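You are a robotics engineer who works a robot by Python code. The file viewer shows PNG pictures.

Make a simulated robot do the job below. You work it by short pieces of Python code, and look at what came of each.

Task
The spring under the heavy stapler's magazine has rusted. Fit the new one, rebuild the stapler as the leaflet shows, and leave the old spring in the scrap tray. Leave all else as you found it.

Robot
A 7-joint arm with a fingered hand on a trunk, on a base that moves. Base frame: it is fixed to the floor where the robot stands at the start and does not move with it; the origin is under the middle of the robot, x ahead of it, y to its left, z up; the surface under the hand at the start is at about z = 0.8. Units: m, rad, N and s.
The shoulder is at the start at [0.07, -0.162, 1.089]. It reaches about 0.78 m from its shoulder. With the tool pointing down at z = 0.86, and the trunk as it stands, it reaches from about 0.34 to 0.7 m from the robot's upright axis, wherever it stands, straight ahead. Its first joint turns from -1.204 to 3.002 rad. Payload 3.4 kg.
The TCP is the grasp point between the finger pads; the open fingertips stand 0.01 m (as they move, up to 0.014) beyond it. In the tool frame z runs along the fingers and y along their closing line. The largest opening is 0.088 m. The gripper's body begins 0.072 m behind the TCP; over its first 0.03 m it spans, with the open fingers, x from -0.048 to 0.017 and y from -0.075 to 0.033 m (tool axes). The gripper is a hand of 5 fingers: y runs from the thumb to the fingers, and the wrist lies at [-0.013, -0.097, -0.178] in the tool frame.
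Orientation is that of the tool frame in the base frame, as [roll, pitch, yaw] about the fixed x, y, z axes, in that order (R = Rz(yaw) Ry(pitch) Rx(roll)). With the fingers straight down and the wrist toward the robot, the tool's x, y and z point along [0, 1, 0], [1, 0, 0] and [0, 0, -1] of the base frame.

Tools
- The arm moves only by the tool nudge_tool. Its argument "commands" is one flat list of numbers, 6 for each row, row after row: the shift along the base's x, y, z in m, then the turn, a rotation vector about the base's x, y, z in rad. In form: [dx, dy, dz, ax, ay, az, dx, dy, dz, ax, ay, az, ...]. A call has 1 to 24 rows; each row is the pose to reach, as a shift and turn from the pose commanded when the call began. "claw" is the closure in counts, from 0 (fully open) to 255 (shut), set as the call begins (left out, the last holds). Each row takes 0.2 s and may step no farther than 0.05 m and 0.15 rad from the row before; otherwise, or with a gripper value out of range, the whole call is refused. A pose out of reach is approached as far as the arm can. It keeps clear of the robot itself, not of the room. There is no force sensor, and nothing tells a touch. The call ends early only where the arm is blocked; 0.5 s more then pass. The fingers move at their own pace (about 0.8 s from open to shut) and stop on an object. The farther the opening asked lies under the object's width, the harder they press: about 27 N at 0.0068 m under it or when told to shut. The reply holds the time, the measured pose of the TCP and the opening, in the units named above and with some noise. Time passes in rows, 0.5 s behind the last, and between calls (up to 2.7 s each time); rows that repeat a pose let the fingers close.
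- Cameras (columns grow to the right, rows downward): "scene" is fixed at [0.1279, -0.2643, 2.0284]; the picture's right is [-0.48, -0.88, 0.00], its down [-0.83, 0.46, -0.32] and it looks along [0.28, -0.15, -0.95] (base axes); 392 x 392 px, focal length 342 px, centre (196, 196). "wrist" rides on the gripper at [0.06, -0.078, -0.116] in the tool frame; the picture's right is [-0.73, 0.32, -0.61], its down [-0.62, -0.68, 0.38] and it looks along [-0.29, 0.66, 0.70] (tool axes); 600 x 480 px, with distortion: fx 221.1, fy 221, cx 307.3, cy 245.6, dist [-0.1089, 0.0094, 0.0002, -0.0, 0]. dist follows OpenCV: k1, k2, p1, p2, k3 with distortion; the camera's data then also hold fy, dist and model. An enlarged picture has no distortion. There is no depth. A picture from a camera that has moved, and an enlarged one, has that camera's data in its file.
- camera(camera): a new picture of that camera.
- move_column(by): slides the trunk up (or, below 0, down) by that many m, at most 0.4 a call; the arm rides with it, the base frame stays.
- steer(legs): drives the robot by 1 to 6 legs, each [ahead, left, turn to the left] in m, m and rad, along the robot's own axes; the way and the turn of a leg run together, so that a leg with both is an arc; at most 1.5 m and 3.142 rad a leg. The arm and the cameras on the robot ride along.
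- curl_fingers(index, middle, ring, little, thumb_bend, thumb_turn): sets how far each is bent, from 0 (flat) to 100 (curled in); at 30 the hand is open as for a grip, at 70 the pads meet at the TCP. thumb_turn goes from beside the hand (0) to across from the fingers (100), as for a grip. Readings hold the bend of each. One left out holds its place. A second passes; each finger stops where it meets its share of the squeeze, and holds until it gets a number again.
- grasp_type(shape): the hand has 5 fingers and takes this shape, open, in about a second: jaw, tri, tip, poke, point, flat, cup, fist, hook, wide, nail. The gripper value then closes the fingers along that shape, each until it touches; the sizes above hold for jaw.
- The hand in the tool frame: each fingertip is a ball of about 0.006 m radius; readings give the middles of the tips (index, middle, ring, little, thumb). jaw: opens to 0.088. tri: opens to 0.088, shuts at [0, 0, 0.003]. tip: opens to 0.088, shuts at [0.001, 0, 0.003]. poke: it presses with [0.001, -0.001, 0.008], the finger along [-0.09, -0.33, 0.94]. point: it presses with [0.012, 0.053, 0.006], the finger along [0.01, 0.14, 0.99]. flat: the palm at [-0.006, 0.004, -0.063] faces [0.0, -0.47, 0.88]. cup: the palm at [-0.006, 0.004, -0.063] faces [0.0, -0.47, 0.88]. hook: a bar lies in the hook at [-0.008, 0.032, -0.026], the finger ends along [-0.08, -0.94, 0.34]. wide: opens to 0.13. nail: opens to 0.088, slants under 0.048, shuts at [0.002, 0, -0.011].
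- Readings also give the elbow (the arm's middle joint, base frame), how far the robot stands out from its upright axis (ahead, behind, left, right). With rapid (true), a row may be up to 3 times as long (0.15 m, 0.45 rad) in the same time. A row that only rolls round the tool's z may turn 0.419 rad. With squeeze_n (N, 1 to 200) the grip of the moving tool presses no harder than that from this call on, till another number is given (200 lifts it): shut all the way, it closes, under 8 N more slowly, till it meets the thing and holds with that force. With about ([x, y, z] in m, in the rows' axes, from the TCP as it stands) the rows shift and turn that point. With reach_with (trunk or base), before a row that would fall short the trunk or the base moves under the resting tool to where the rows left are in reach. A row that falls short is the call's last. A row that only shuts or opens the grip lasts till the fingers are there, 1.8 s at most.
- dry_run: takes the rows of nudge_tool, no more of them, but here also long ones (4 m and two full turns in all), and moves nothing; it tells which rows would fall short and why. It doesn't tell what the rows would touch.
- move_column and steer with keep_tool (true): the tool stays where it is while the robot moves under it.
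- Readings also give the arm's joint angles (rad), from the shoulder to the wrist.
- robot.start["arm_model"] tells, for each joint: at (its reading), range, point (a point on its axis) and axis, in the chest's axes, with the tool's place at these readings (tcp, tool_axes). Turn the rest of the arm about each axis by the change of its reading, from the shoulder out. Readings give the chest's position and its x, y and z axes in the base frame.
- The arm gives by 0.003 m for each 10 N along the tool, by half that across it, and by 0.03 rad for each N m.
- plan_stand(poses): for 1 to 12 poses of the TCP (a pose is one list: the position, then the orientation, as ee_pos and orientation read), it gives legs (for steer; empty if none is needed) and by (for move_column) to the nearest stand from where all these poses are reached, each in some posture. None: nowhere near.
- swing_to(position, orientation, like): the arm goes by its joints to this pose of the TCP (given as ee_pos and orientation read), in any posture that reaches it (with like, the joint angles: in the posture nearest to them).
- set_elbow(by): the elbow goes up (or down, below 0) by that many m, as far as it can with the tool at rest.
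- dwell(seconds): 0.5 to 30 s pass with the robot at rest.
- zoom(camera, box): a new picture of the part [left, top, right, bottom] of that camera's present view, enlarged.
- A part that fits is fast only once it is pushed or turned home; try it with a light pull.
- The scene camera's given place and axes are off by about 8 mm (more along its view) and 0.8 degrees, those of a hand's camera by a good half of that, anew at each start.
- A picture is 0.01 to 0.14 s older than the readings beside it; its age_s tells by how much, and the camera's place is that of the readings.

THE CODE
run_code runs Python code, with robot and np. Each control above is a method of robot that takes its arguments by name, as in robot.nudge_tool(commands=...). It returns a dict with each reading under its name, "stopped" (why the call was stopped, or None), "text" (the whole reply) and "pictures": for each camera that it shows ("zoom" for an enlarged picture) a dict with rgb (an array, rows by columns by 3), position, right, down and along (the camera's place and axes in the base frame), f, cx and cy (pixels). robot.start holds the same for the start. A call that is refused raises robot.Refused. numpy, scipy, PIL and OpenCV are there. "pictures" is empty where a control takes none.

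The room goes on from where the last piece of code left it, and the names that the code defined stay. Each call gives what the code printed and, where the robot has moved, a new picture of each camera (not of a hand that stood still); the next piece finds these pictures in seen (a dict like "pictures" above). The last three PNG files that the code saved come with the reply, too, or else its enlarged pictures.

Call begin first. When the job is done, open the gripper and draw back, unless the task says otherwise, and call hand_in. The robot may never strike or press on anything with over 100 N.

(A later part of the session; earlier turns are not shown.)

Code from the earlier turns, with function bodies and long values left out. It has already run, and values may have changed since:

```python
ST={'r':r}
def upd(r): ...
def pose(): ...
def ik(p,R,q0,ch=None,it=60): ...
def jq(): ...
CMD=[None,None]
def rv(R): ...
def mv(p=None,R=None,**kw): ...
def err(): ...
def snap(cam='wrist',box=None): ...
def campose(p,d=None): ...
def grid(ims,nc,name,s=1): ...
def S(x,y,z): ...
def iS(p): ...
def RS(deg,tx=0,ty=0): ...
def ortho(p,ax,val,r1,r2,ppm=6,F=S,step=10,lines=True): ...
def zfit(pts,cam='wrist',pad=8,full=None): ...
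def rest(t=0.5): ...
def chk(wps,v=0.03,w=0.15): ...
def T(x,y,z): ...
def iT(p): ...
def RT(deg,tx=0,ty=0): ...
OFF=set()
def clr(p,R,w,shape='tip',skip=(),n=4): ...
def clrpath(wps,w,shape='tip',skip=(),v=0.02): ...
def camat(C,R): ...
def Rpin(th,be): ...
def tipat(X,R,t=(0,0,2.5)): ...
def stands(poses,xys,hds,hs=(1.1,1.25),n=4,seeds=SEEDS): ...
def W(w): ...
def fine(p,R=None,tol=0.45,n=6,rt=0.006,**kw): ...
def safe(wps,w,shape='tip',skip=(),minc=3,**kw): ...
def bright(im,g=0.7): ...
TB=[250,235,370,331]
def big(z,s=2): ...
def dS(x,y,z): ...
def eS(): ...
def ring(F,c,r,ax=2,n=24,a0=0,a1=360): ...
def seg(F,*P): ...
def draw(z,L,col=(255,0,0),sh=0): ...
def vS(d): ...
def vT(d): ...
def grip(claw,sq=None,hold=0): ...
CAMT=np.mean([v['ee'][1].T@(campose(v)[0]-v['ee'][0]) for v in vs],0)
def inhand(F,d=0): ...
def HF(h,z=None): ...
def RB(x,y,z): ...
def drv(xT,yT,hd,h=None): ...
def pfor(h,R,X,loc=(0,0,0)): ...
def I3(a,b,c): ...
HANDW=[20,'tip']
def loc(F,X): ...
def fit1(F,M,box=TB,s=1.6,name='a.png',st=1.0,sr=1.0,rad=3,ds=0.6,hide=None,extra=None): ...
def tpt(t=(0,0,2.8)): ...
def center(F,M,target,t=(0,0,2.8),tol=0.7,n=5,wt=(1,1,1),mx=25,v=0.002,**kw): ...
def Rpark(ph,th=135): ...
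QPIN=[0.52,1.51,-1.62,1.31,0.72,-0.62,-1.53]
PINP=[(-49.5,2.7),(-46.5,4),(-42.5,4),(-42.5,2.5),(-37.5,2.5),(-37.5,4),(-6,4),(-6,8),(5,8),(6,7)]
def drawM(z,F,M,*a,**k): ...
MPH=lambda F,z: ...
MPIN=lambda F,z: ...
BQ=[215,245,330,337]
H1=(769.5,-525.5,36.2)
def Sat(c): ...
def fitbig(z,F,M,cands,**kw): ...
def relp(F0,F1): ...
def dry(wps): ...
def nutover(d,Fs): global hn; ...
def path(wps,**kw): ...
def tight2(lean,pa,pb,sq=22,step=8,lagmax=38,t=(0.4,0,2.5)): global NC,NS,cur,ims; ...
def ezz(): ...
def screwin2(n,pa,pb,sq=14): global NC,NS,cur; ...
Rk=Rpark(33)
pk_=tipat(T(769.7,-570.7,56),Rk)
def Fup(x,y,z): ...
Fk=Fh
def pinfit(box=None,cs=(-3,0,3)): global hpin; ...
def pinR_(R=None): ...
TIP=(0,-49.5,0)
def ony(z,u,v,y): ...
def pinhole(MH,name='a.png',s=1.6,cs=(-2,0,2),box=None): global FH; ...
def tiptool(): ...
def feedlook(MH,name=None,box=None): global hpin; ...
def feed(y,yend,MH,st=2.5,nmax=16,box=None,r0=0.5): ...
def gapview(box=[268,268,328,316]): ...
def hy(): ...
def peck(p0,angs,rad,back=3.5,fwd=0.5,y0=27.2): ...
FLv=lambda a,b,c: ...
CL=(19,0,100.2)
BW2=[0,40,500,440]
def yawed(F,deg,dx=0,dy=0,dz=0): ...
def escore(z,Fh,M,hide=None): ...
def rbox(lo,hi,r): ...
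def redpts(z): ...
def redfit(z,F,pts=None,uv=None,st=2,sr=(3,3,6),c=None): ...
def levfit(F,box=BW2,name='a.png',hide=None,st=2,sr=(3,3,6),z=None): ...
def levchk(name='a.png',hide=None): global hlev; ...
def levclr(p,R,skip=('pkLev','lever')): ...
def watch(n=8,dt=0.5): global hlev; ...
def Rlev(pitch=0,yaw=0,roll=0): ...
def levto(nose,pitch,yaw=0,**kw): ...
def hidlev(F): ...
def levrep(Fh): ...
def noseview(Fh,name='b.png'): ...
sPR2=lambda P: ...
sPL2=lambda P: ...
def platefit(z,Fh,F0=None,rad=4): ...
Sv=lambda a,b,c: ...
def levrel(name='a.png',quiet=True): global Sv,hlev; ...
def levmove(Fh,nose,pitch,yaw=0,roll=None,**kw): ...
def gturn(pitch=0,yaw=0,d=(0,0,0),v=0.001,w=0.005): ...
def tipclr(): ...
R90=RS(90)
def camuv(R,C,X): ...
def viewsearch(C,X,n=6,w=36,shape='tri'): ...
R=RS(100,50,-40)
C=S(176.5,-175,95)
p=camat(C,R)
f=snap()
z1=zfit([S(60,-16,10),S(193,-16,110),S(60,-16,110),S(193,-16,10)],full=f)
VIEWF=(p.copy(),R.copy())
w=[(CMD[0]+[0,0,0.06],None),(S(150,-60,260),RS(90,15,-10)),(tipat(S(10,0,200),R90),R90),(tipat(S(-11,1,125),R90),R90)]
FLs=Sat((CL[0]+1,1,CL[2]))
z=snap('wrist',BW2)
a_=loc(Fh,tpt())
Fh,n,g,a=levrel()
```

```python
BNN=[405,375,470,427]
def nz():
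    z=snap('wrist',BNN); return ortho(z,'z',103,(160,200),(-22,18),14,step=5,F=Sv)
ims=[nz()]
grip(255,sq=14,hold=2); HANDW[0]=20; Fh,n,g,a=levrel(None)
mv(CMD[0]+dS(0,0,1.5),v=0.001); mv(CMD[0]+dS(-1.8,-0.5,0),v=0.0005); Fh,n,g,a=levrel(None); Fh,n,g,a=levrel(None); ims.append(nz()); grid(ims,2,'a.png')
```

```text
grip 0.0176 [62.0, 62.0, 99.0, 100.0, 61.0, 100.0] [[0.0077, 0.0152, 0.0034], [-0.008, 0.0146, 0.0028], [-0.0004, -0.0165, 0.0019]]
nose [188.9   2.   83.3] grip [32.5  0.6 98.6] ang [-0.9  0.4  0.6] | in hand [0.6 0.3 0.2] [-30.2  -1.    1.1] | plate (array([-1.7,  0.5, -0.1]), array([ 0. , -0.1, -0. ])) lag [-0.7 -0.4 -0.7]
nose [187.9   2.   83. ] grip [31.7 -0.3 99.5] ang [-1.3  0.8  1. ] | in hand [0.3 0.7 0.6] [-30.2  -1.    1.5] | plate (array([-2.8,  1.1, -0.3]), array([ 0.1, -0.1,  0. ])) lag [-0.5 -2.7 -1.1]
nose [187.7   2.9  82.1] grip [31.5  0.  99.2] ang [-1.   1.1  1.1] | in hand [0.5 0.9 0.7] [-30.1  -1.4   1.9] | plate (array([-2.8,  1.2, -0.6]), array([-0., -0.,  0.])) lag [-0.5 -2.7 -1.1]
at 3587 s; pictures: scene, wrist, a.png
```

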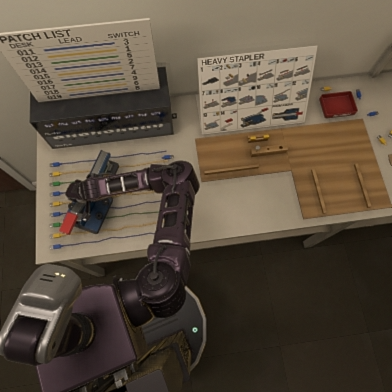

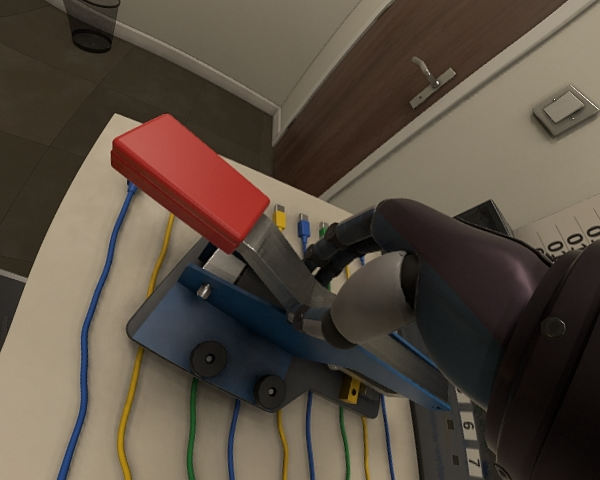

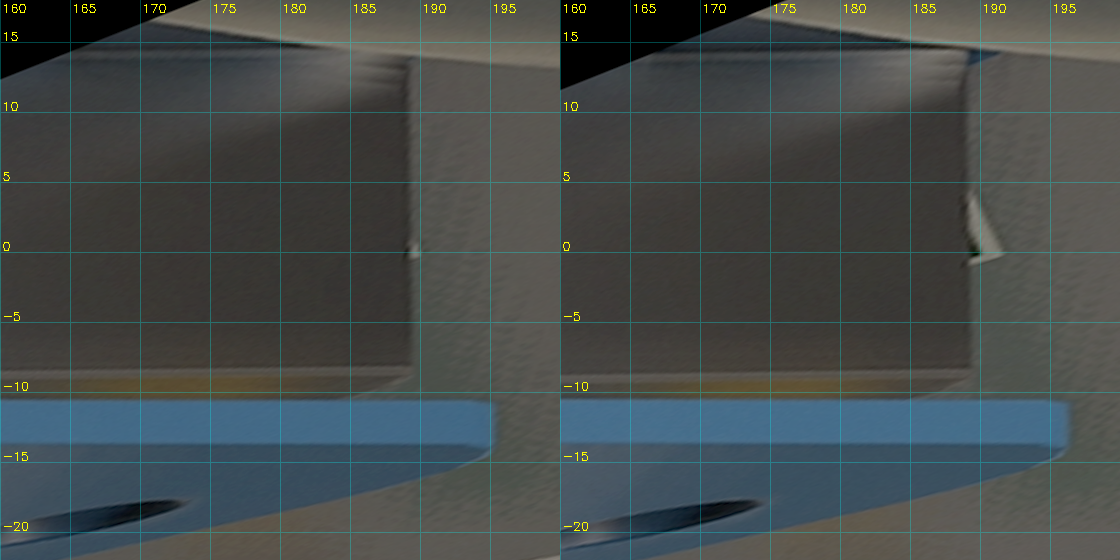

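```python
mv(CMD[0]+dS(-0.8,0,0),v=0.0005); mv(CMD[0]+dS(0,0.3,-1.8),v=0.001); Fh,n,g,a=levrel(None); ims=[ims[0],nz()]
grip(W(36),hold=2); HANDW[0]=36; rest(); Fh,n,g,a=levrel(None); ims.append(nz()); grid(ims,3,'b.png')
mv(CMD[0]+dS(0,0,35),v=0.004); OFF.discard('lever')
p,R=VIEWF; p=p+dS(-1.5,0,3.5)
safe([(tipat(S(10,0,200),R90),R90),(S(150,-60,260),RS(90,15,-10)),(p+[0,0,0.06],R),(p,R)],36,'tri',minc=8); rest()
f=snap(); z=zfit([S(160,-16,80),S(193,-16,110),S(160,-16,110),S(193,-16,80)],full=f); print(iS(campose(z)[0]))
grid([ortho(z,'y',-16,(160,195),(78,112),24,step=5)],1,'a.png')
```

```text
nose [186.   4.  80.] grip [29.8  1.2 96.7] ang [-0.9  0.9  1.1] | in hand [0.6 0.9 0.7] [-30.   -1.8   2.4] | plate (array([-2.8,  0.5, -0.3]), array([ 0.1, -0.1,  0. ])) lag [-1.2 -1.9 -0.9]
grip 0.0362 [54.0, 54.0, 95.0, 97.0, 53.0, 100.0] [[0.0068, 0.0236, 0.0038], [-0.007, 0.024, 0.003], [-0.0004, -0.0252, 0.0015]]
nose [185.9   4.3  79.3] grip [29.7  1.4 96.2] ang [-1.1  1.   1.2] | in hand [0.5 1.  0.8] [-30.   -1.6   2.3] | plate (array([-2.6,  0.6, -0.3]), array([0., 0., 0.])) lag [-0.5 -1.6  0.1]
[ 173.0554 -176.9606   99.0591]
at 3596 s; pictures: scene, wrist, b.png, a.png
```

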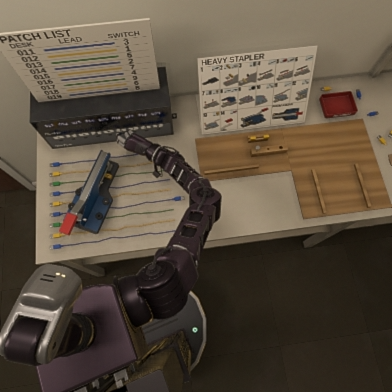

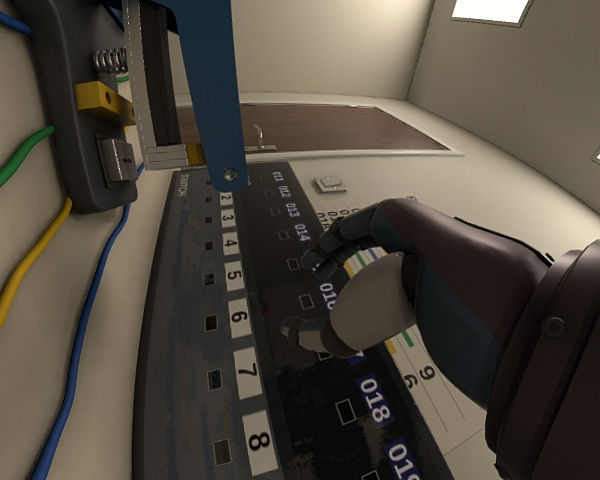

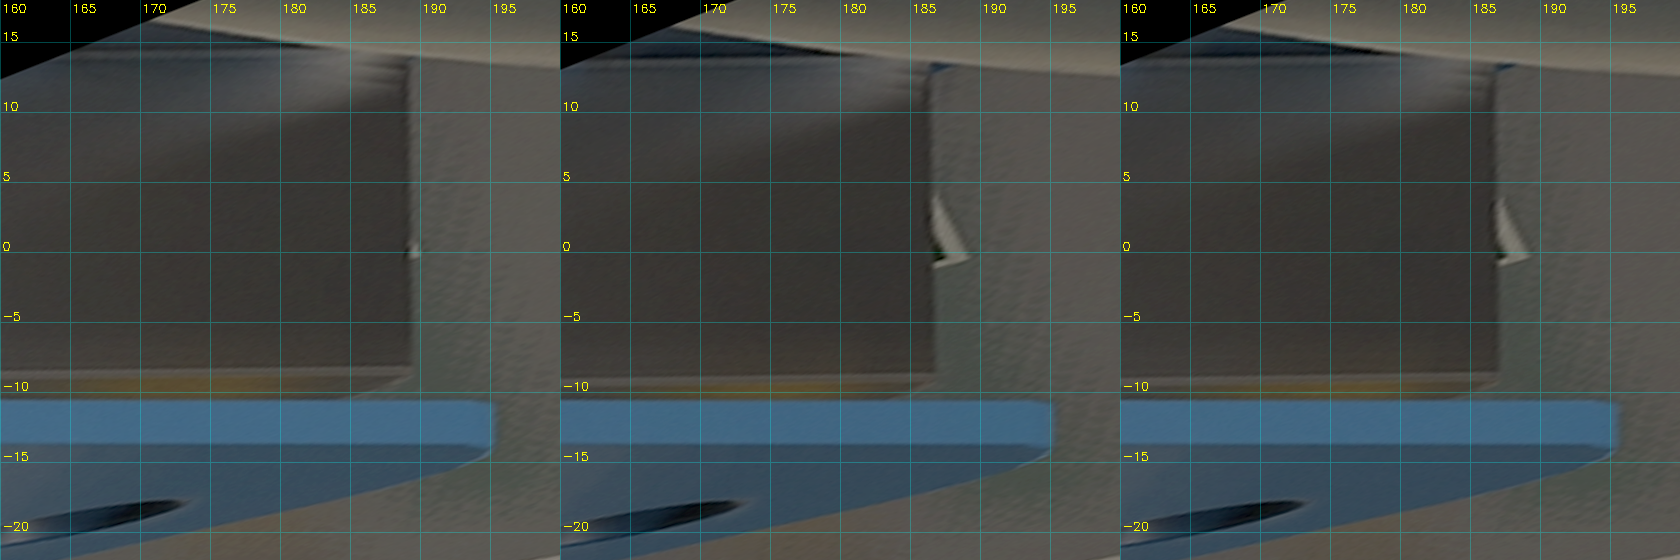

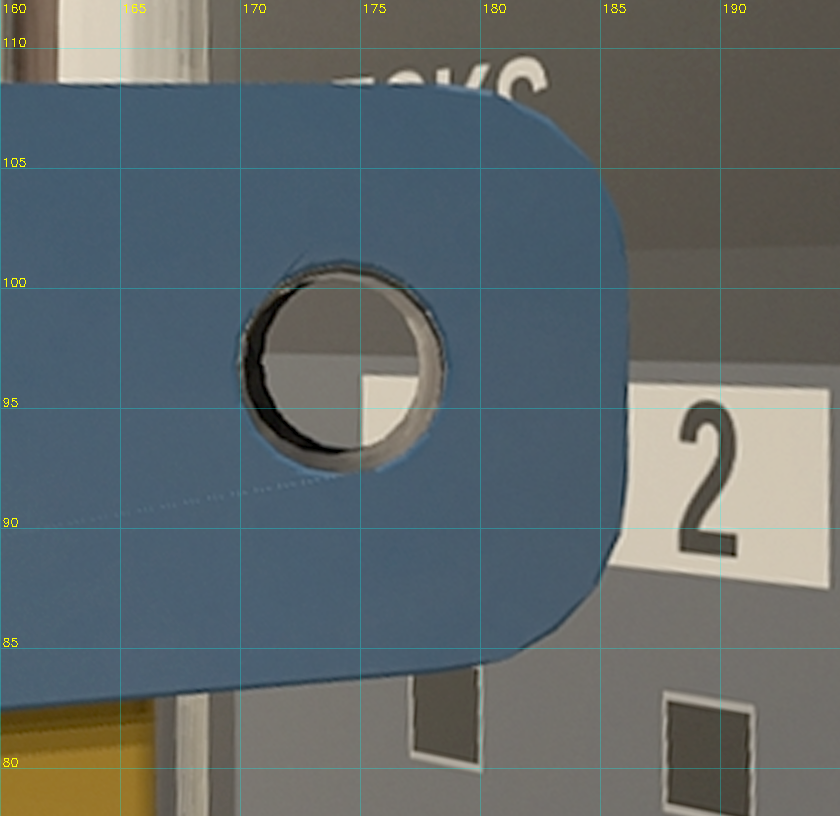

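```python
w=[(CMD[0]+[0,0,0.07],None),(T(720,-120,260),RT(50,10,0)),(RB(0.42,-0.33,1.07),RT(50,0,0))]; print(chk(w),clrpath(w,36,'tri')); safe(w,36,'tri',minc=8)
upd(robot.grasp_type(shape='tip')); mv(claw=W(26)); HANDW[:]=[26,'tip']
drv(0.175,-0.30,25,1.26); print(jq(),iT(pose()[0]))
Rk=Rpark(33); pk_=tipat(T(H1[0],H1[1],56),Rk); w=[(pk_+[0,0,0.15],Rk),(pk_+[0,0,0.02],Rk)]; print(chk(w+[(pk_,Rk)]),clrpath(w,26),clr(pk_,Rk,26,n=5))
```

```text
(-0.462, 0.986, array([ 1.69,  1.56, -1.81,  1.96, -1.44,  0.83,  2.85])) (36.5, 'middle', 'switch')
Traceback (most recent call last):
  File "code391", line 1, in <module>
    w=[(CMD[0]+[0,0,0.07],None),(T(720,-120,260),RT(50,10,0)),(RB(0.42,-0.33,1.07),RT(50,0,0))]; print(chk(w),clrpath(w,36,'tri')); safe(w,36,'tri',minc=8)
                                                                                                                                    ~~~~^^^^^^^^^^^^^^^^^^^
  File "code38", line 17, in safe
    if c[0]<0.02 or c[1]<0.9 or k[0]<minc: raise Exception('unsafe %s %s'%(c,k))
                                           ^^^^^^^^^^^^^^^^^^^^^^^^^^^^^^^^^^^^^
Exception: unsafe (-0.462, 0.986, array([ 1.69,  1.56, -1.81,  1.96, -1.44,  0.83,  2.85])) (36.5, 'middle', 'switch')
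at 3596 s; pictures: none, as the robot has not moved
```

```python
print(jq())
w=[(CMD[0]+[0,0,0.06],None),(S(150,-60,260),RS(90,15,-10)),(S(60,-60,260),RS(90,0,0)),(RB(0.42,-0.33,1.07),RT(50,0,0))]; print(chk(w),clrpath(w,36,'tri')); safe(w,36,'tri',minc=8); print(jq())
upd(robot.grasp_type(shape='tip')); mv(claw=W(26)); HANDW[:]=[26,'tip']
drv(0.175,-0.30,25,1.26); print(jq(),iT(pose()[0]))
Rk=Rpark(33); pk_=tipat(T(H1[0],H1[1],56),Rk); w=[(pk_+[0,0,0.15],Rk),(pk_+[0,0,0.02],Rk)]; print(chk(w+[(pk_,Rk)]),clrpath(w,26),clr(pk_,Rk,26,n=5))
```

```text
[ 0.761  0.716 -1.255  0.937  0.517  0.667 -0.157]
(0.465, 0.992, array([ 1.21,  1.56, -1.32,  1.96,  1.7 , -0.84, -0.29])) (36.5, 'middle', 'switch')
[ 1.543  1.569 -1.674  1.972  1.695 -0.82  -0.291]
base [ 0.0462 -0.3479  0.06  ] T [ 0.1713 -0.3063]
[ 1.583  1.576 -1.632  1.981  1.71  -0.894 -0.265] [ 693.1544 -426.8138  268.6   ]
(0.303, 0.961, array([ 0.64,  1.22, -1.38,  1.7 , -0.1 , -0.97,  0.95])) (11.5, 'index', 'pinF') [(5.0, 'index', 'pinF'), (5.0, 'thumb', 'pinF'), (13.8, 'index', 'blocks'), (15.1, 'thumb', 'blocks'), (15.7, 'middle', 'pinF')]
at 3607 s; pictures: scene, wrist
```

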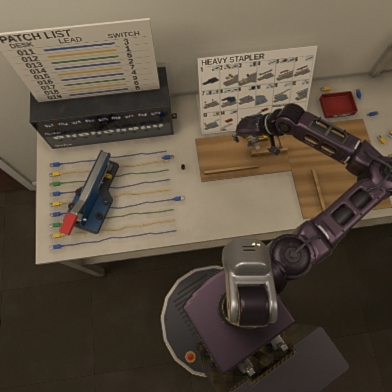

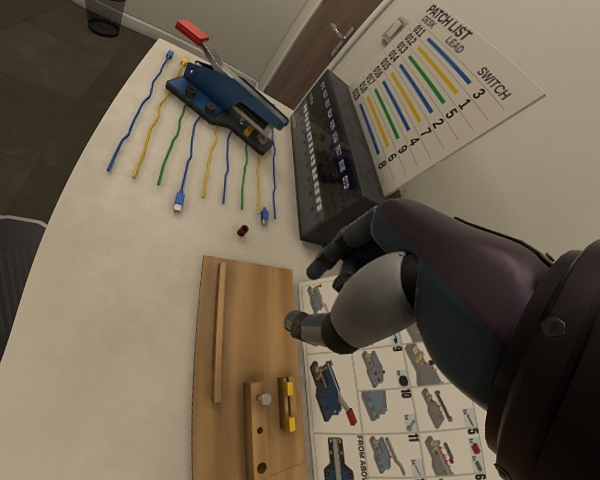

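```python
safe(w[:1],26,v=0.03,w=0.12); print(jq()); safe(w[1:],26,v=0.02); rest()
Fk=Fup(H1[0],H1[1],56); Fh=fit1(Fk,MPH,box=TB,s=1.6,sr=0.5,st=1.2,rad=4); print(ST['fit'],iT(Fh(0,0,0)),loc(Fh,tpt()))
```

```text
Traceback (most recent call last):
  File "code393", line 1, in <module>
    safe(w[:1],26,v=0.03,w=0.12); print(jq()); safe(w[1:],26,v=0.02); rest()
    ~~~~^^^^^^^^^^^^^^^^^^^^^^^^
TypeError: safe() got multiple values for argument 'w'
at 3607 s; pictures: none, as the robot has not moved
```

```python
safe(w[:1],26,v=0.03); print(jq()); safe(w[1:],26,v=0.02); rest()
Fk=Fup(H1[0],H1[1],56); Fh=fit1(Fk,MPH,box=TB,s=1.6,sr=0.5,st=1.2,rad=4); print(ST['fit'],iT(Fh(0,0,0)),loc(Fh,tpt()))
```

```text
[ 1.342  1.47  -1.772  2.065  0.274 -1.115  0.684]
[-0.8 -0.2  0.3 -0.   0.   0. ] [ 768.6723 -525.8378   55.753 ] [ 2.7656 18.2831 -1.7757]
at 3613 s; pictures: scene, wrist, a.png
```

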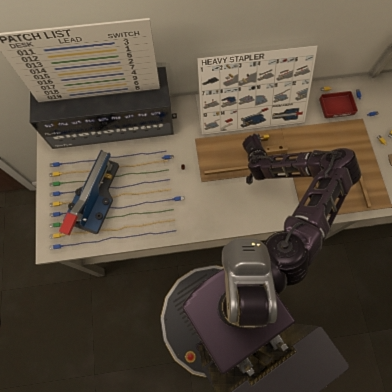

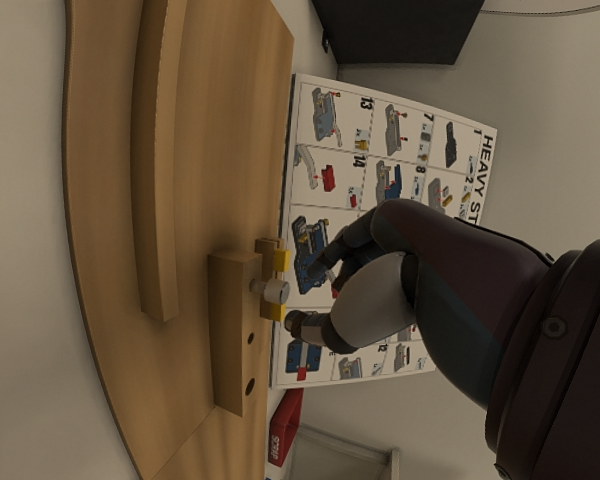

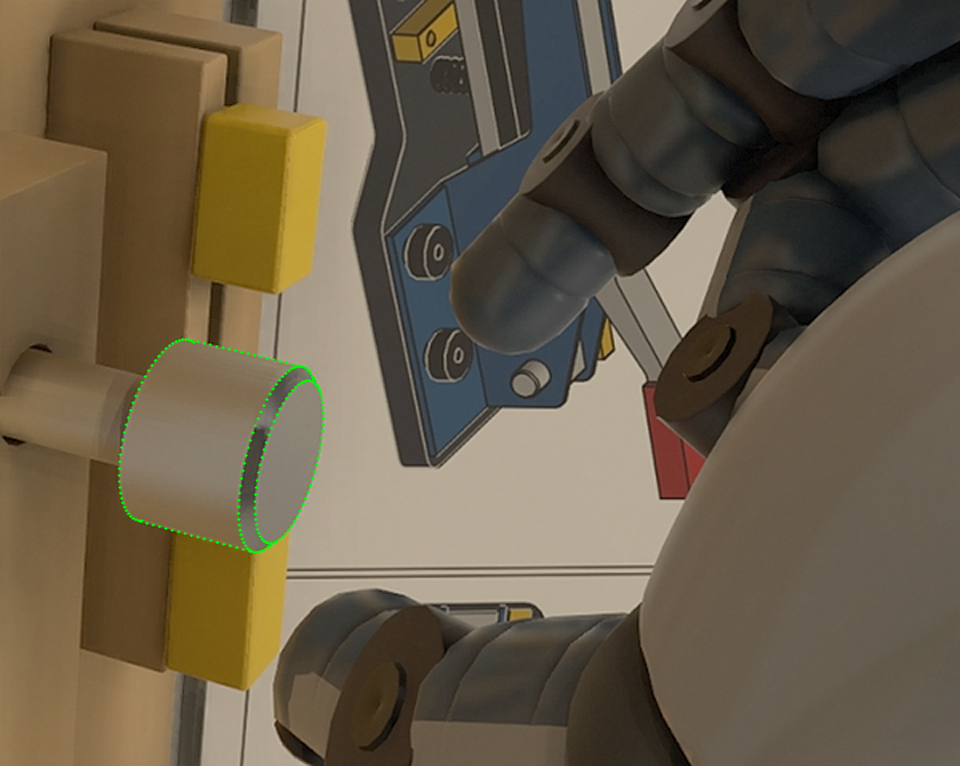

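```python
Fk=Fh; Fh=center(Fk,MPH,(0,8,0),n=2,box=TB,sr=0.3,st=0.7,name=None); Fh=center(Fk,MPH,(0,1.2,0),box=TB,sr=0.3,st=0.7,tol=0.7,name=None,n=4)
grip(255,sq=20); HANDW[0]=14; Fh=fit1(Fk,MPH,box=TB,name=None,sr=0.5,st=0.7); print(loc(Fh,tpt())); hpin=inhand(Fh); OFF.add('pinF')
for dz in (4,8,8,8,8,10):
    mv(CMD[0]+[0,0,dz/1000],v=0.002); e=vT(err()[0]); print(dz,e)
    if e[2]<-3.5: break
z=snap('wrist',BQ); ST['z']=z; F0=HF(hpin,z); Fh=fitbig(z,F0,MPIN,[(0,0,0,a,0,b) for a in (-5,0,5) for b in (-4,0,4)],st=0.5,sr=3,rad=1.0); print(relp(F0,Fh),loc(Fh,tpt())); hpin=inhand(Fh)
zb=big(z,1.6); drawM(zb,Fh,MPIN); grid([zb['rgb']],1,'a.png')
```

```text
c 0 [ 2.8 18.3 -1.8] [-0.  0. -0.  0.  0. -0.]
  c 1 [-0.6  7.9 -0.2] [ 0.1  2.9  0.1 -0.  -0.  -0. ]
  c 0 [-0.6  7.9 -0.2] [ 0.2  2.9  0.1 -0.   0.  -0. ]
  c 1 [-0.1  1.   0.3] [ 0.4  0.2 -0.5 -0.1 -0.  -0. ]
grip 0.0138 [65.0, 95.0, 96.0, 98.0, 64.0, 100.0] [[-0.0004, 0.0115, 0.0026], [-0.0072, -0.0028, -0.0424], [0.0003, -0.011, 0.0023]]
[-0.296   0.9591  0.9093]
4 [ 1.3  0.9 -1.1]
8 [ 1.1  1.4 -0.6]
8 [1.7 1.5 0. ]
8 [ 1.9  2.3 -1.4]
8 [ 2.3  2.2 -1.8]
10 [ 1.2  2.  -0.8]
(array([-0.3, -1. , -1. ]), array([ 2.2, -0.2,  0. ])) [0.038  2.0764 1.7813]
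at 3623 s; pictures: scene, wrist, a.png
```

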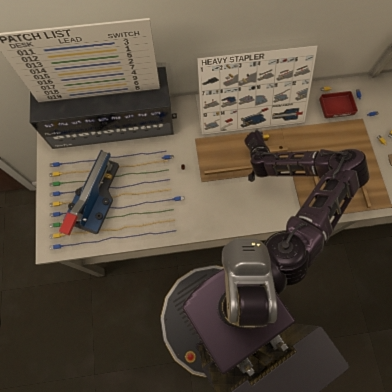

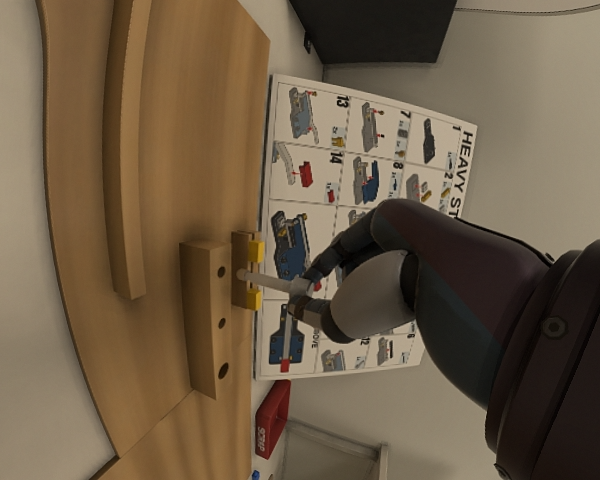

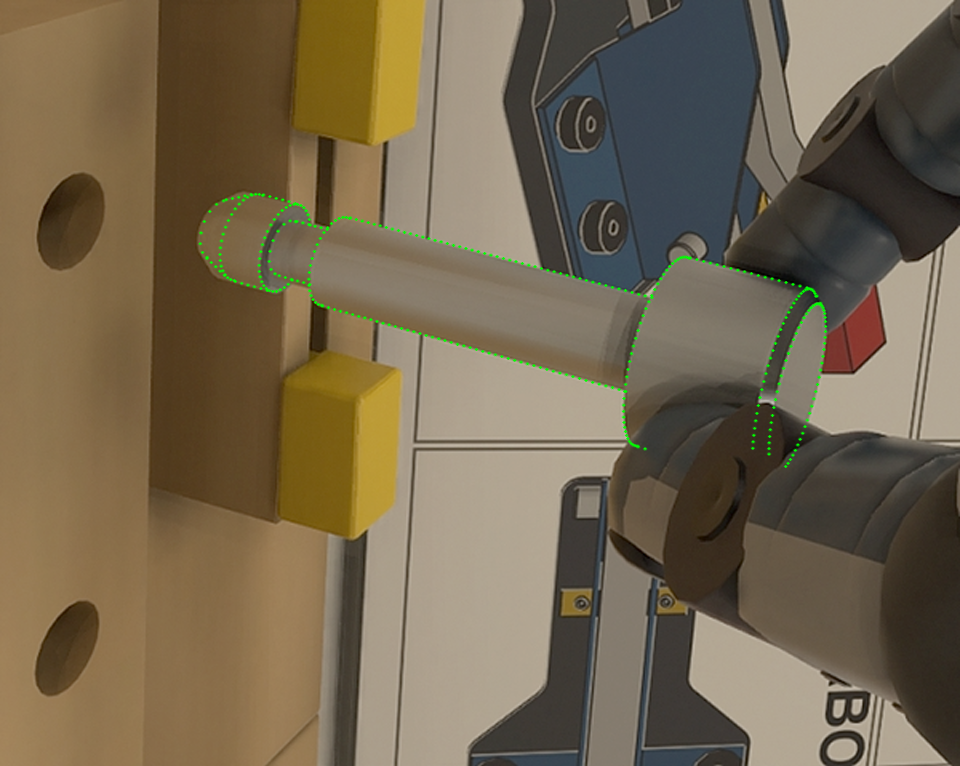

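```python
w=[(CMD[0]+[0,0,0.08],None),(RB(0.36,-0.48,1.05),Rpark(45))]; print(chk(w),iT(w[1][0])); safe(w,16,v=0.03)
drv(0.16,0.79,10,1.3); print(jq(),iT(pose()[0]))
Rp=Rpin(135,120); w=[(RB(0.10,-0.63,1.02),Rp)]; print(chk(w),dry(w)[:60]); safe(w,16,v=0.03); print(jq())
PF_=[(tipat(S(176.5,85,95),Rp),Rp),(tipat(S(176.5,21.5,95),Rp),Rp),(tipat(S(176.5,100,170),Rp),Rp)]
o=stands(PF_,[(x,y) for x in (0.5,0.58,0.64) for y in (0.72,0.76)],[0,10],hs=(1.3,),n=8,seeds=[QPIN])
print(clr(*PF_[1],14),clr(*PF_[0],14))
```

```text
(0.247, 1.037, array([ 0.93,  1.94, -1.43,  2.27,  0.22, -0.67,  0.61])) [ 700.3688 -589.3502  250.    ]
base [ 0.4323  0.6604 -0.184 ] T [0.1581 0.7733]
base [ 0.4478  0.6743 -0.202 ] T [0.1673 0.792 ]
[ 1.37   1.934 -1.752  2.265  0.353 -0.728  0.36 ] [597.0327 378.5675 293.1   ]
(0.277, 1.118, array([ 0.09,  2.  , -1.35,  1.97,  0.75, -0.76, -1.06])) every row is in reach
fingertips at the last pose, as now be
[ 0.326  1.993 -1.475  1.976  0.773 -0.84  -1.183]
    (0.6, 0.64, 0.72, 10, 1.3, [0.16, 1.64, -1.52, 1.66, 0.55, -0.75, -0.92])
    (0.53, 0.64, 0.76, 10, 1.3, [0.14, 1.62, -1.53, 1.49, 0.63, -0.61, -1.02])
    (0.49, 0.64, 0.76, 0, 1.3, [0.36, 1.54, -1.43, 1.51, 0.68, -0.82, -1.34])
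    (0.49, 0.58, 0.72, 10, 1.3, [0.3, 1.58, -1.45, 1.55, 0.74, -0.84, -1.19])
    (0.47, 0.58, 0.76, 10, 1.3, [0.28, 1.56, -1.46, 1.38, 0.84, -0.71, -1.33])
    (0.37, 0.64, 0.72, 0, 1.3, [0.36, 1.55, -1.44, 1.68, 0.6, -0.95, -1.22])
    (0.32, 0.58, 0.76, 0, 1.3, [0.51, 1.43, -1.41, 1.38, 0.78, -0.93, -1.53])
    (0.32, 0.5, 0.76, 10, 1.3, [0.49, 1.4, -1.41, 1.14, 0.98, -0.85, -1.64])
[(0.1, 'index', 'plateL'), (1.2, 'thumb', 'plateL'), (4.4, 'index', 'lever'), (5.0, 'index', 'mag')] [(-0.5, 'wrist', 'switch'), (9.9, 'palm', 'switch'), (24.1, 'little', 'switch'), (33.2, 'ring', 'switch')]
at 3638 s; pictures: scene, wrist
```

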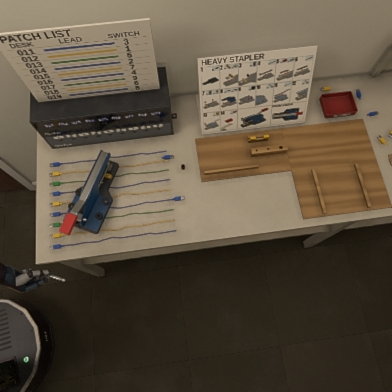

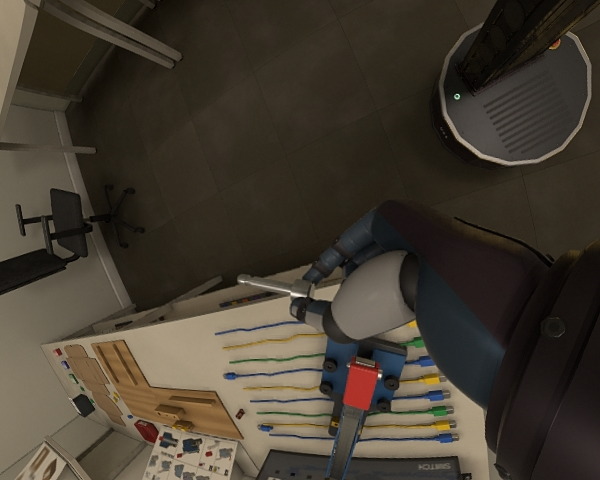

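```python
for be in (60,75,90,105,120,135,150):
    R=Rpin(135,be); p=tipat(S(176.5,78,95),R)
    print(be,clr(p,R,14,n=2),'wristT',iT(p+R@np.array([-0.013,-0.097,-0.178])).round(),'camS',iS(p+R@CAMT).round(),'camT',iT(p+R@CAMT).round())
```

```text
60 [(12.8, 'little', 'switch'), (20.3, 'palm', 'switch')] wristT [762. 295. 120.] camS [ 32. 116.  96.] camT [722. 204.  96.]
75 [(17.7, 'little', 'switch'), (27.1, 'palm', 'switch')] wristT [772. 290. 158.] camS [ 37. 116. 133.] camT [727. 202. 133.]
90 [(22.8, 'little', 'switch'), (32.6, 'palm', 'switch')] wristT [791. 280. 192.] camS [ 52. 116. 168.] camT [740. 195. 168.]
105 [(24.9, 'wrist', 'switch'), (26.0, 'palm', 'switch')] wristT [816. 267. 219.] camS [ 75. 116. 197.] camT [760. 185. 197.]
120 [(2.6, 'wrist', 'switch'), (13.1, 'palm', 'switch')] wristT [848. 251. 238.] camS [105. 116. 220.] camT [787. 171. 220.]
135 [(-21.3, 'wrist', 'switch'), (-1.2, 'palm', 'switch')] wristT [882. 233. 247.] camS [140. 116. 234.] camT [818. 155. 234.]
150 [(-42.0, 'wrist', 'switch'), (-15.9, 'palm', 'switch')] wristT [918. 215. 246.] camS [177. 116. 239.] camT [851. 138. 239.]
at 3638 s; pictures: none, as the robot has not moved
```

```python
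RpF=Rpin(135,100)
PF_=[(tipat(S(176.5,80,95),RpF),RpF),(tipat(S(176.5,21.5,95),RpF),RpF),(tipat(S(160,95,170),RpF),RpF)]
print([clr(*a,14,n=2) for a in PF_])
o=stands(PF_,[(x,y) for x in (0.42,0.5,0.58,0.64) for y in (0.72,0.76,0.79)],[0,10,20],hs=(1.3,),n=10,seeds=[QPIN]); print(ST['r']['stands out'])
```

```text
[[(25.3, 'little', 'switch'), (29.0, 'palm', 'switch')], [(0.1, 'index', 'plateL'), (1.3, 'thumb', 'plateL')], [(33.1, 'little', 'switch'), (37.9, 'palm', 'switch')]]
    (0.56, 0.64, 0.76, 10, 1.3, [0.05, 1.56, -1.58, 1.52, 0.01, -0.76, -0.22])
    (0.54, 0.58, 0.72, 20, 1.3, [0.01, 1.57, -1.61, 1.57, 0.12, -0.8, -0.13])
    (0.53, 0.58, 0.76, 10, 1.3, [0.17, 1.53, -1.5, 1.44, 0.22, -0.74, -0.52])
    (0.53, 0.5, 0.72, 20, 1.3, [0.16, 1.53, -1.51, 1.42, 0.39, -0.76, -0.52])
    (0.5, 0.64, 0.79, 0, 1.3, [0.23, 1.51, -1.47, 1.42, 0.13, -0.71, -0.65])
    (0.5, 0.64, 0.76, 20, 1.3, [-0.15, 1.53, -1.7, 1.45, -0.12, -0.73, 0.22])
    (0.5, 0.64, 0.76, 0, 1.3, [0.23, 1.52, -1.47, 1.55, 0.12, -0.83, -0.63])
    (0.48, 0.58, 0.76, 20, 1.3, [-0.03, 1.54, -1.62, 1.39, 0.09, -0.65, -0.08])
    (0.46, 0.64, 0.79, 10, 1.3, [0.03, 1.54, -1.58, 1.38, -0.01, -0.65, -0.19])
    (0.45, 0.64, 0.72, 20, 1.3, [-0.11, 1.55, -1.69, 1.63, -0.06, -0.87, 0.14])
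[0.261, 0.261, 0.261, 0.646]
at 3638 s; pictures: none, as the robot has not moved
```

```python
w=[(RB(0.09,-0.62,1.03),RpF)]; print(chk(w)); safe(w,14,v=0.02)
drv(0.58,0.76,10,1.3); print(jq(),iT(pose()[0]),iS(pose()[0]))
Fh=pinfit(); print(ST['dp']); R=pinR_(RpF); print(np.degrees(rv(R@RpF.T)).round(1))
HFR=(176.3,95.3)
w=[(pfor(hpin,R,S(HFR[0]-10,45,150),TIP),R),(pfor(hpin,R,S(HFR[0]-3,32,HFR[1]+10),TIP),R)]; print(chk(w+[(pfor(hpin,R,S(HFR[0],-28,HFR[1]),TIP),R)]),clrpath(w,14),dry(w+[(pfor(hpin,R,S(HFR[0],-28,HFR[1]),TIP),R)])[:50]); safe(w,14,v=0.015); rest(); print(jq())
Fh=pinfit([170,215,335,347]); print(ST['dp'],iS(Fh(*TIP)),iS(Fh(0,0,0))); zb=big(ST['z'],2); zb['rgb']=bright(zb['rgb']).copy(); drawM(zb,Fh,MPIN); draw(zb,ring(S,(HFR[0],16,HFR[1]),4.4,1)+seg(S,(130,16,107),(180,16,107))+seg(S,(130,16,77.2),(181,16,82.8))); grid([zb['rgb']],1,'a.png')
```

```text
(0.401, 1.108, array([ 0.36,  2.  , -1.68,  2.11,  0.16, -0.95, -0.5 ]))
base [ 0.8104  0.4925 -0.21  ] T [0.5714 0.7568]
[ 0.541  2.    -1.785  2.117  0.185 -0.981 -0.607] [775.8975 164.6803 230.    ] [ 98.0143 105.2996 230.    ]
(array([0.1, 0.6, 1. ]), array([-2.7,  0.3, -0.4]))
[ 0.6 -0.7 -0.6]
(0.465, 0.975, array([ 0.03,  1.49, -1.44,  1.22,  0.17, -0.54, -0.45])) (25.4, 'little', 'switch') every row is in reach
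fingertips at the last pose,
[ 0.489  1.55  -1.792  1.501  0.25  -0.782 -0.546]
(array([ 0.3, -0.2,  0.1]), array([ 0.2, -0.1,  0.1])) [175.0907  32.9625 106.8917] [175.3854  82.4616 106.8579]
at 3645 s; pictures: scene, wrist, a.png
```

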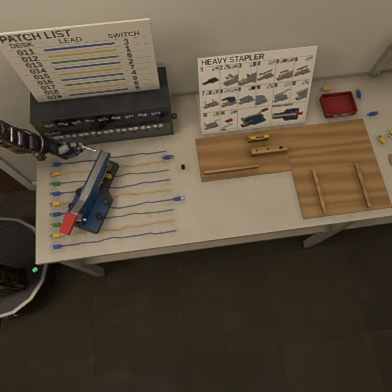

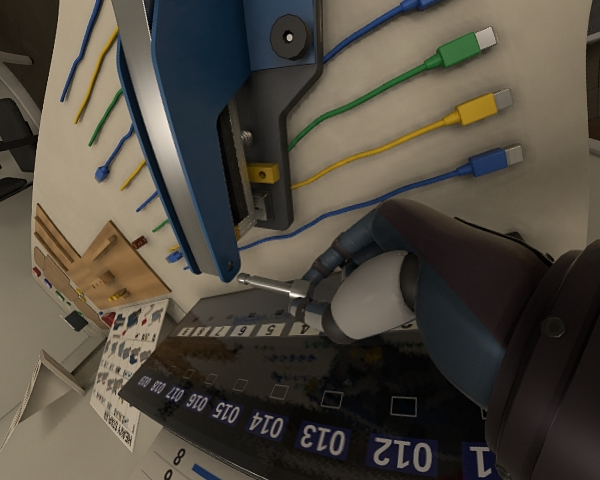

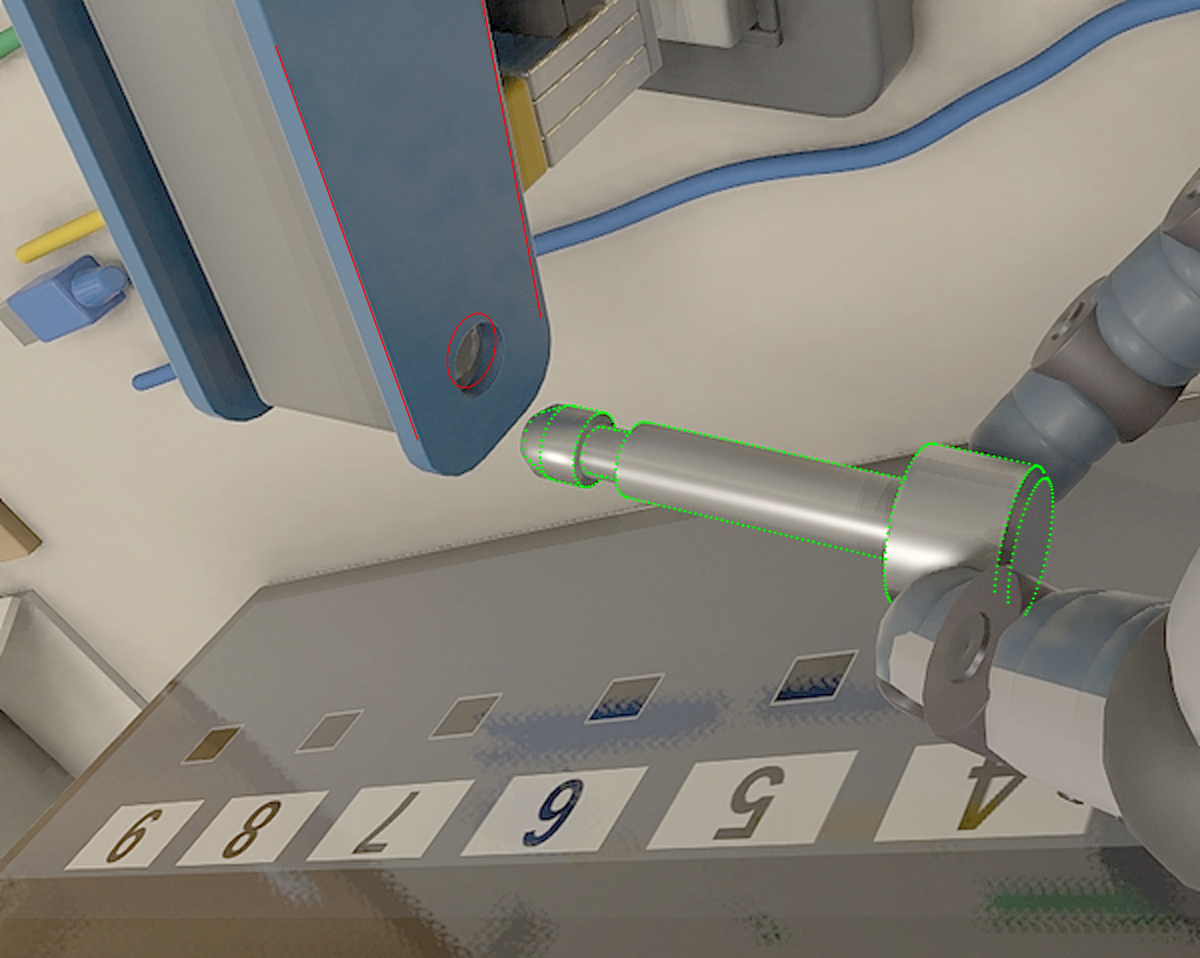

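```python
arc=lambda c,r,a0,a1,n=6:[(c[0]+r*np.cos(a),0,c[1]+r*np.sin(a)) for a in np.radians(np.linspace(a0,a1,n))]
OUT=[(-30,0,11.9)]+arc((4,3.9),8,90,0)+arc((4,-4.6),8,0,-84.6)+[(-30,0,-15.85)]
MHF={'L':ring(I3,(0,0,0),4.4,1,n=24)*3+seg(I3,*OUT)}
FH=Sat((HFR[0],16,HFR[1])); BPI=[185,232,335,352]
Fh,F1,t,h=pinhole(MHF,None,cs=(0,)); FH=F1; BIAS=np.array([0.9,-0.8,-0.7])
R=pinR_(); mv(pfor(hpin,R,Fh(*TIP)+dS(*(np.array([0,6,0])-t-BIAS)),TIP)-err()[0]*0.7,R,v=0.002); rest()
for i in range(4):
    Fh,F1,t,h=pinhole(MHF,'a.png',cs=(0,),s=2); e=np.array([0,4.5,0])-(t+BIAS); print('     ',*tiptool())
    if np.hypot(e[0],e[2])<0.6 and abs(e[1])<1: break
    mv(CMD[0]+dS(*(e*0.65)),v=0.001); rest()
print(t+BIAS)
```

```text
tip [-1.4 15.2 10.6] head [-1.  64.7 10.4] hole [176.5  17.7  96.3] swivel [ 0.   0.2 -0.1] err [ 0.6  0.6 -0.5] 0.0113
  tip [1.8 6.4 1.8] head [ 1.7 55.9  1.5] hole [176.4  18.8  95.8] swivel [-0.1  0.2 -0.1] err [ 0.9 -0.9 -0.7] 0.0113
      [36.2 -0.1 39. ] [1.4 0.8 3.8]
  tip [0.2 6.5 1.5] head [ 0.1 56.   1.2] hole [176.2  18.7  96.6] swivel [ 0.  -0.1 -0. ] err [ 1.2  0.2 -0.4] 0.0113
      [36.3 -0.2 38.9] [1.4 0.7 3.8]
  tip [-0.1  5.4  0.4] head [-0.2 54.9  0.1] hole [175.5  18.6  95.6] swivel [-0.   0.2  0.1] err [ 1.5 -0.1 -1.1] 0.0113
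      [36.3 -0.2 38.9] [1.4 0.7 3.7]
  tip [-0.2  5.4  0.5] head [-0.2 54.9  0.2] hole [175.5  18.5  95.5] swivel [-0.  -0.1  0. ] err [ 2.  -0.1 -1.2] 0.0113
      [36.2 -0.2 38.9] [1.5 0.7 3.7]
[ 0.7353  4.6258 -0.1686]
at 3651 s; pictures: scene, wrist, a.png
```

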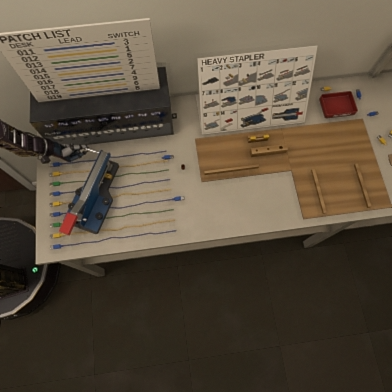

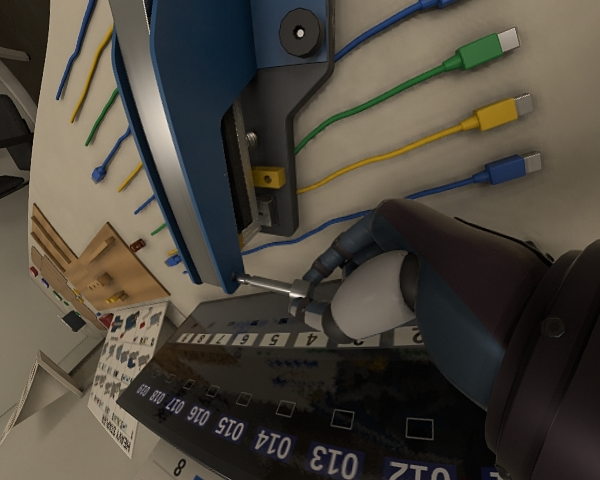

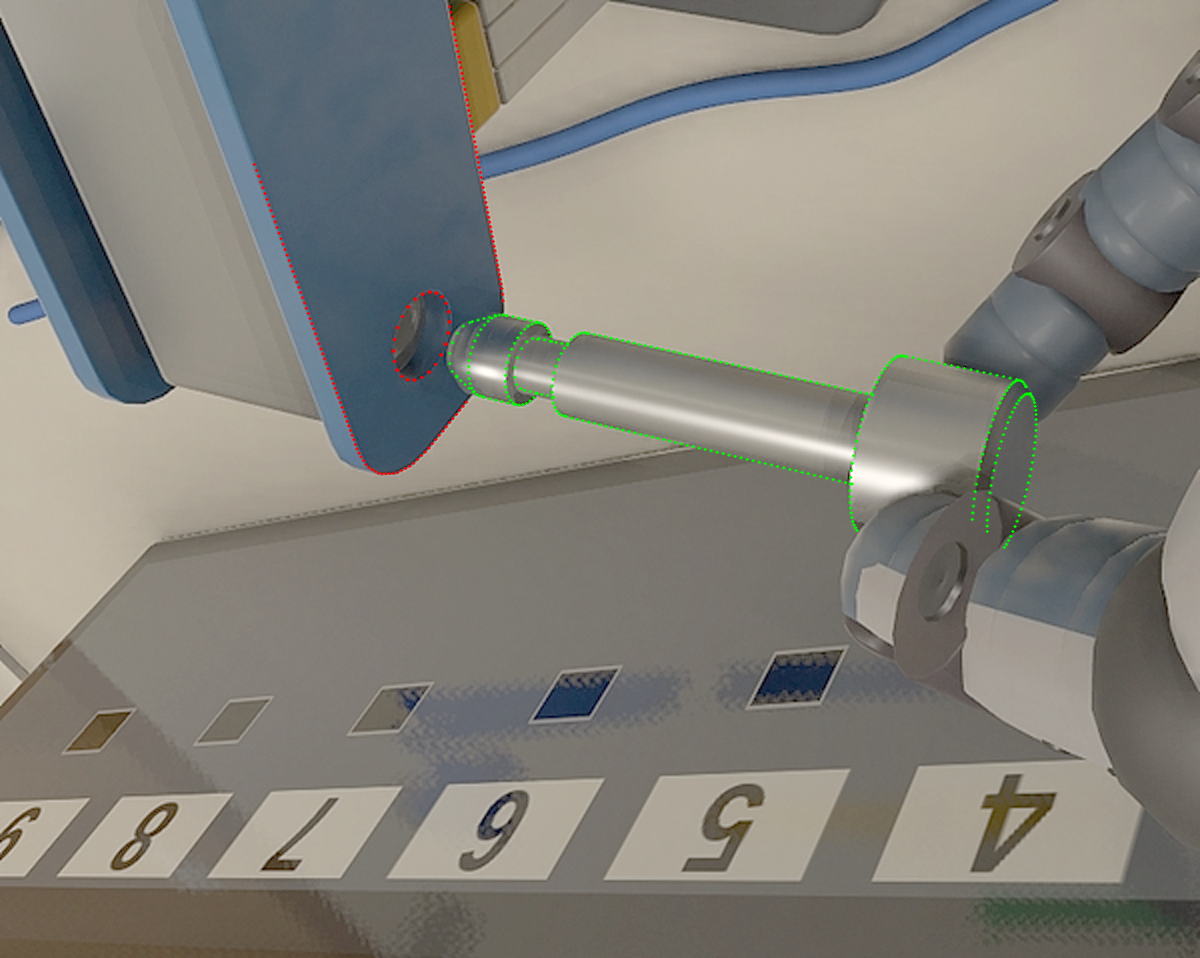

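```python
FH=F1; mv(CMD[0]+dS(-0.9,-2,0.1),v=0.001); Fh,F1,t,h=pinhole(MHF,None,cs=(0,)); ims=[ST['zb']['rgb'][150:420,200:560]]
for i in range(4):
    y0=t[1]; mv(CMD[0]+dS(0,-1.8,0),v=0.001); Fh,F1,t,h=pinhole(MHF,None,cs=(0,)); ims.append(ST['zb']['rgb'][150:420,200:560])
    if t[1]>y0-0.7 and vS(err()[0])[1]>1.2 or np.abs(ST['dp'][1]).max()>2: break
grid(ims,3,'a.png',1.3)
```

```text
tip [-1.7  3.6  1.2] head [-1.8 53.1  1. ] hole [175.2  18.7  95.9] swivel [-0.   0.3  0. ] err [ 0.7  1.  -0.3] 0.0113
  tip [-2.3  2.   1.6] head [-2.5 51.5  1.4] hole [175.9  18.7  95.9] swivel [-0.   0.2  0.1] err [1.4 0.6 0.2] 0.0113
  tip [-2.1  0.2  1.7] head [-2.9 49.7  1.7] hole [175.8  18.3  95.8] swivel [-0.6 -0.   0.6] err [ 2.2 -0.4 -0.2] 0.0113
  tip [-1.2 -1.6  0.9] head [-3.1 47.9  1.5] hole [176.8  18.2  96.4] swivel [-0.8  0.1  1. ] err [ 0.9  0.  -0.3] 0.0113
  tip [-0.4 -2.9  0.5] head [-2.  46.6  1.1] hole [176.1  18.2  96.1] swivel [ 0.2  0.2 -0.1] err [1.9 0.6 0.4] 0.0113
at 3654 s; pictures: scene, wrist, a.png
```

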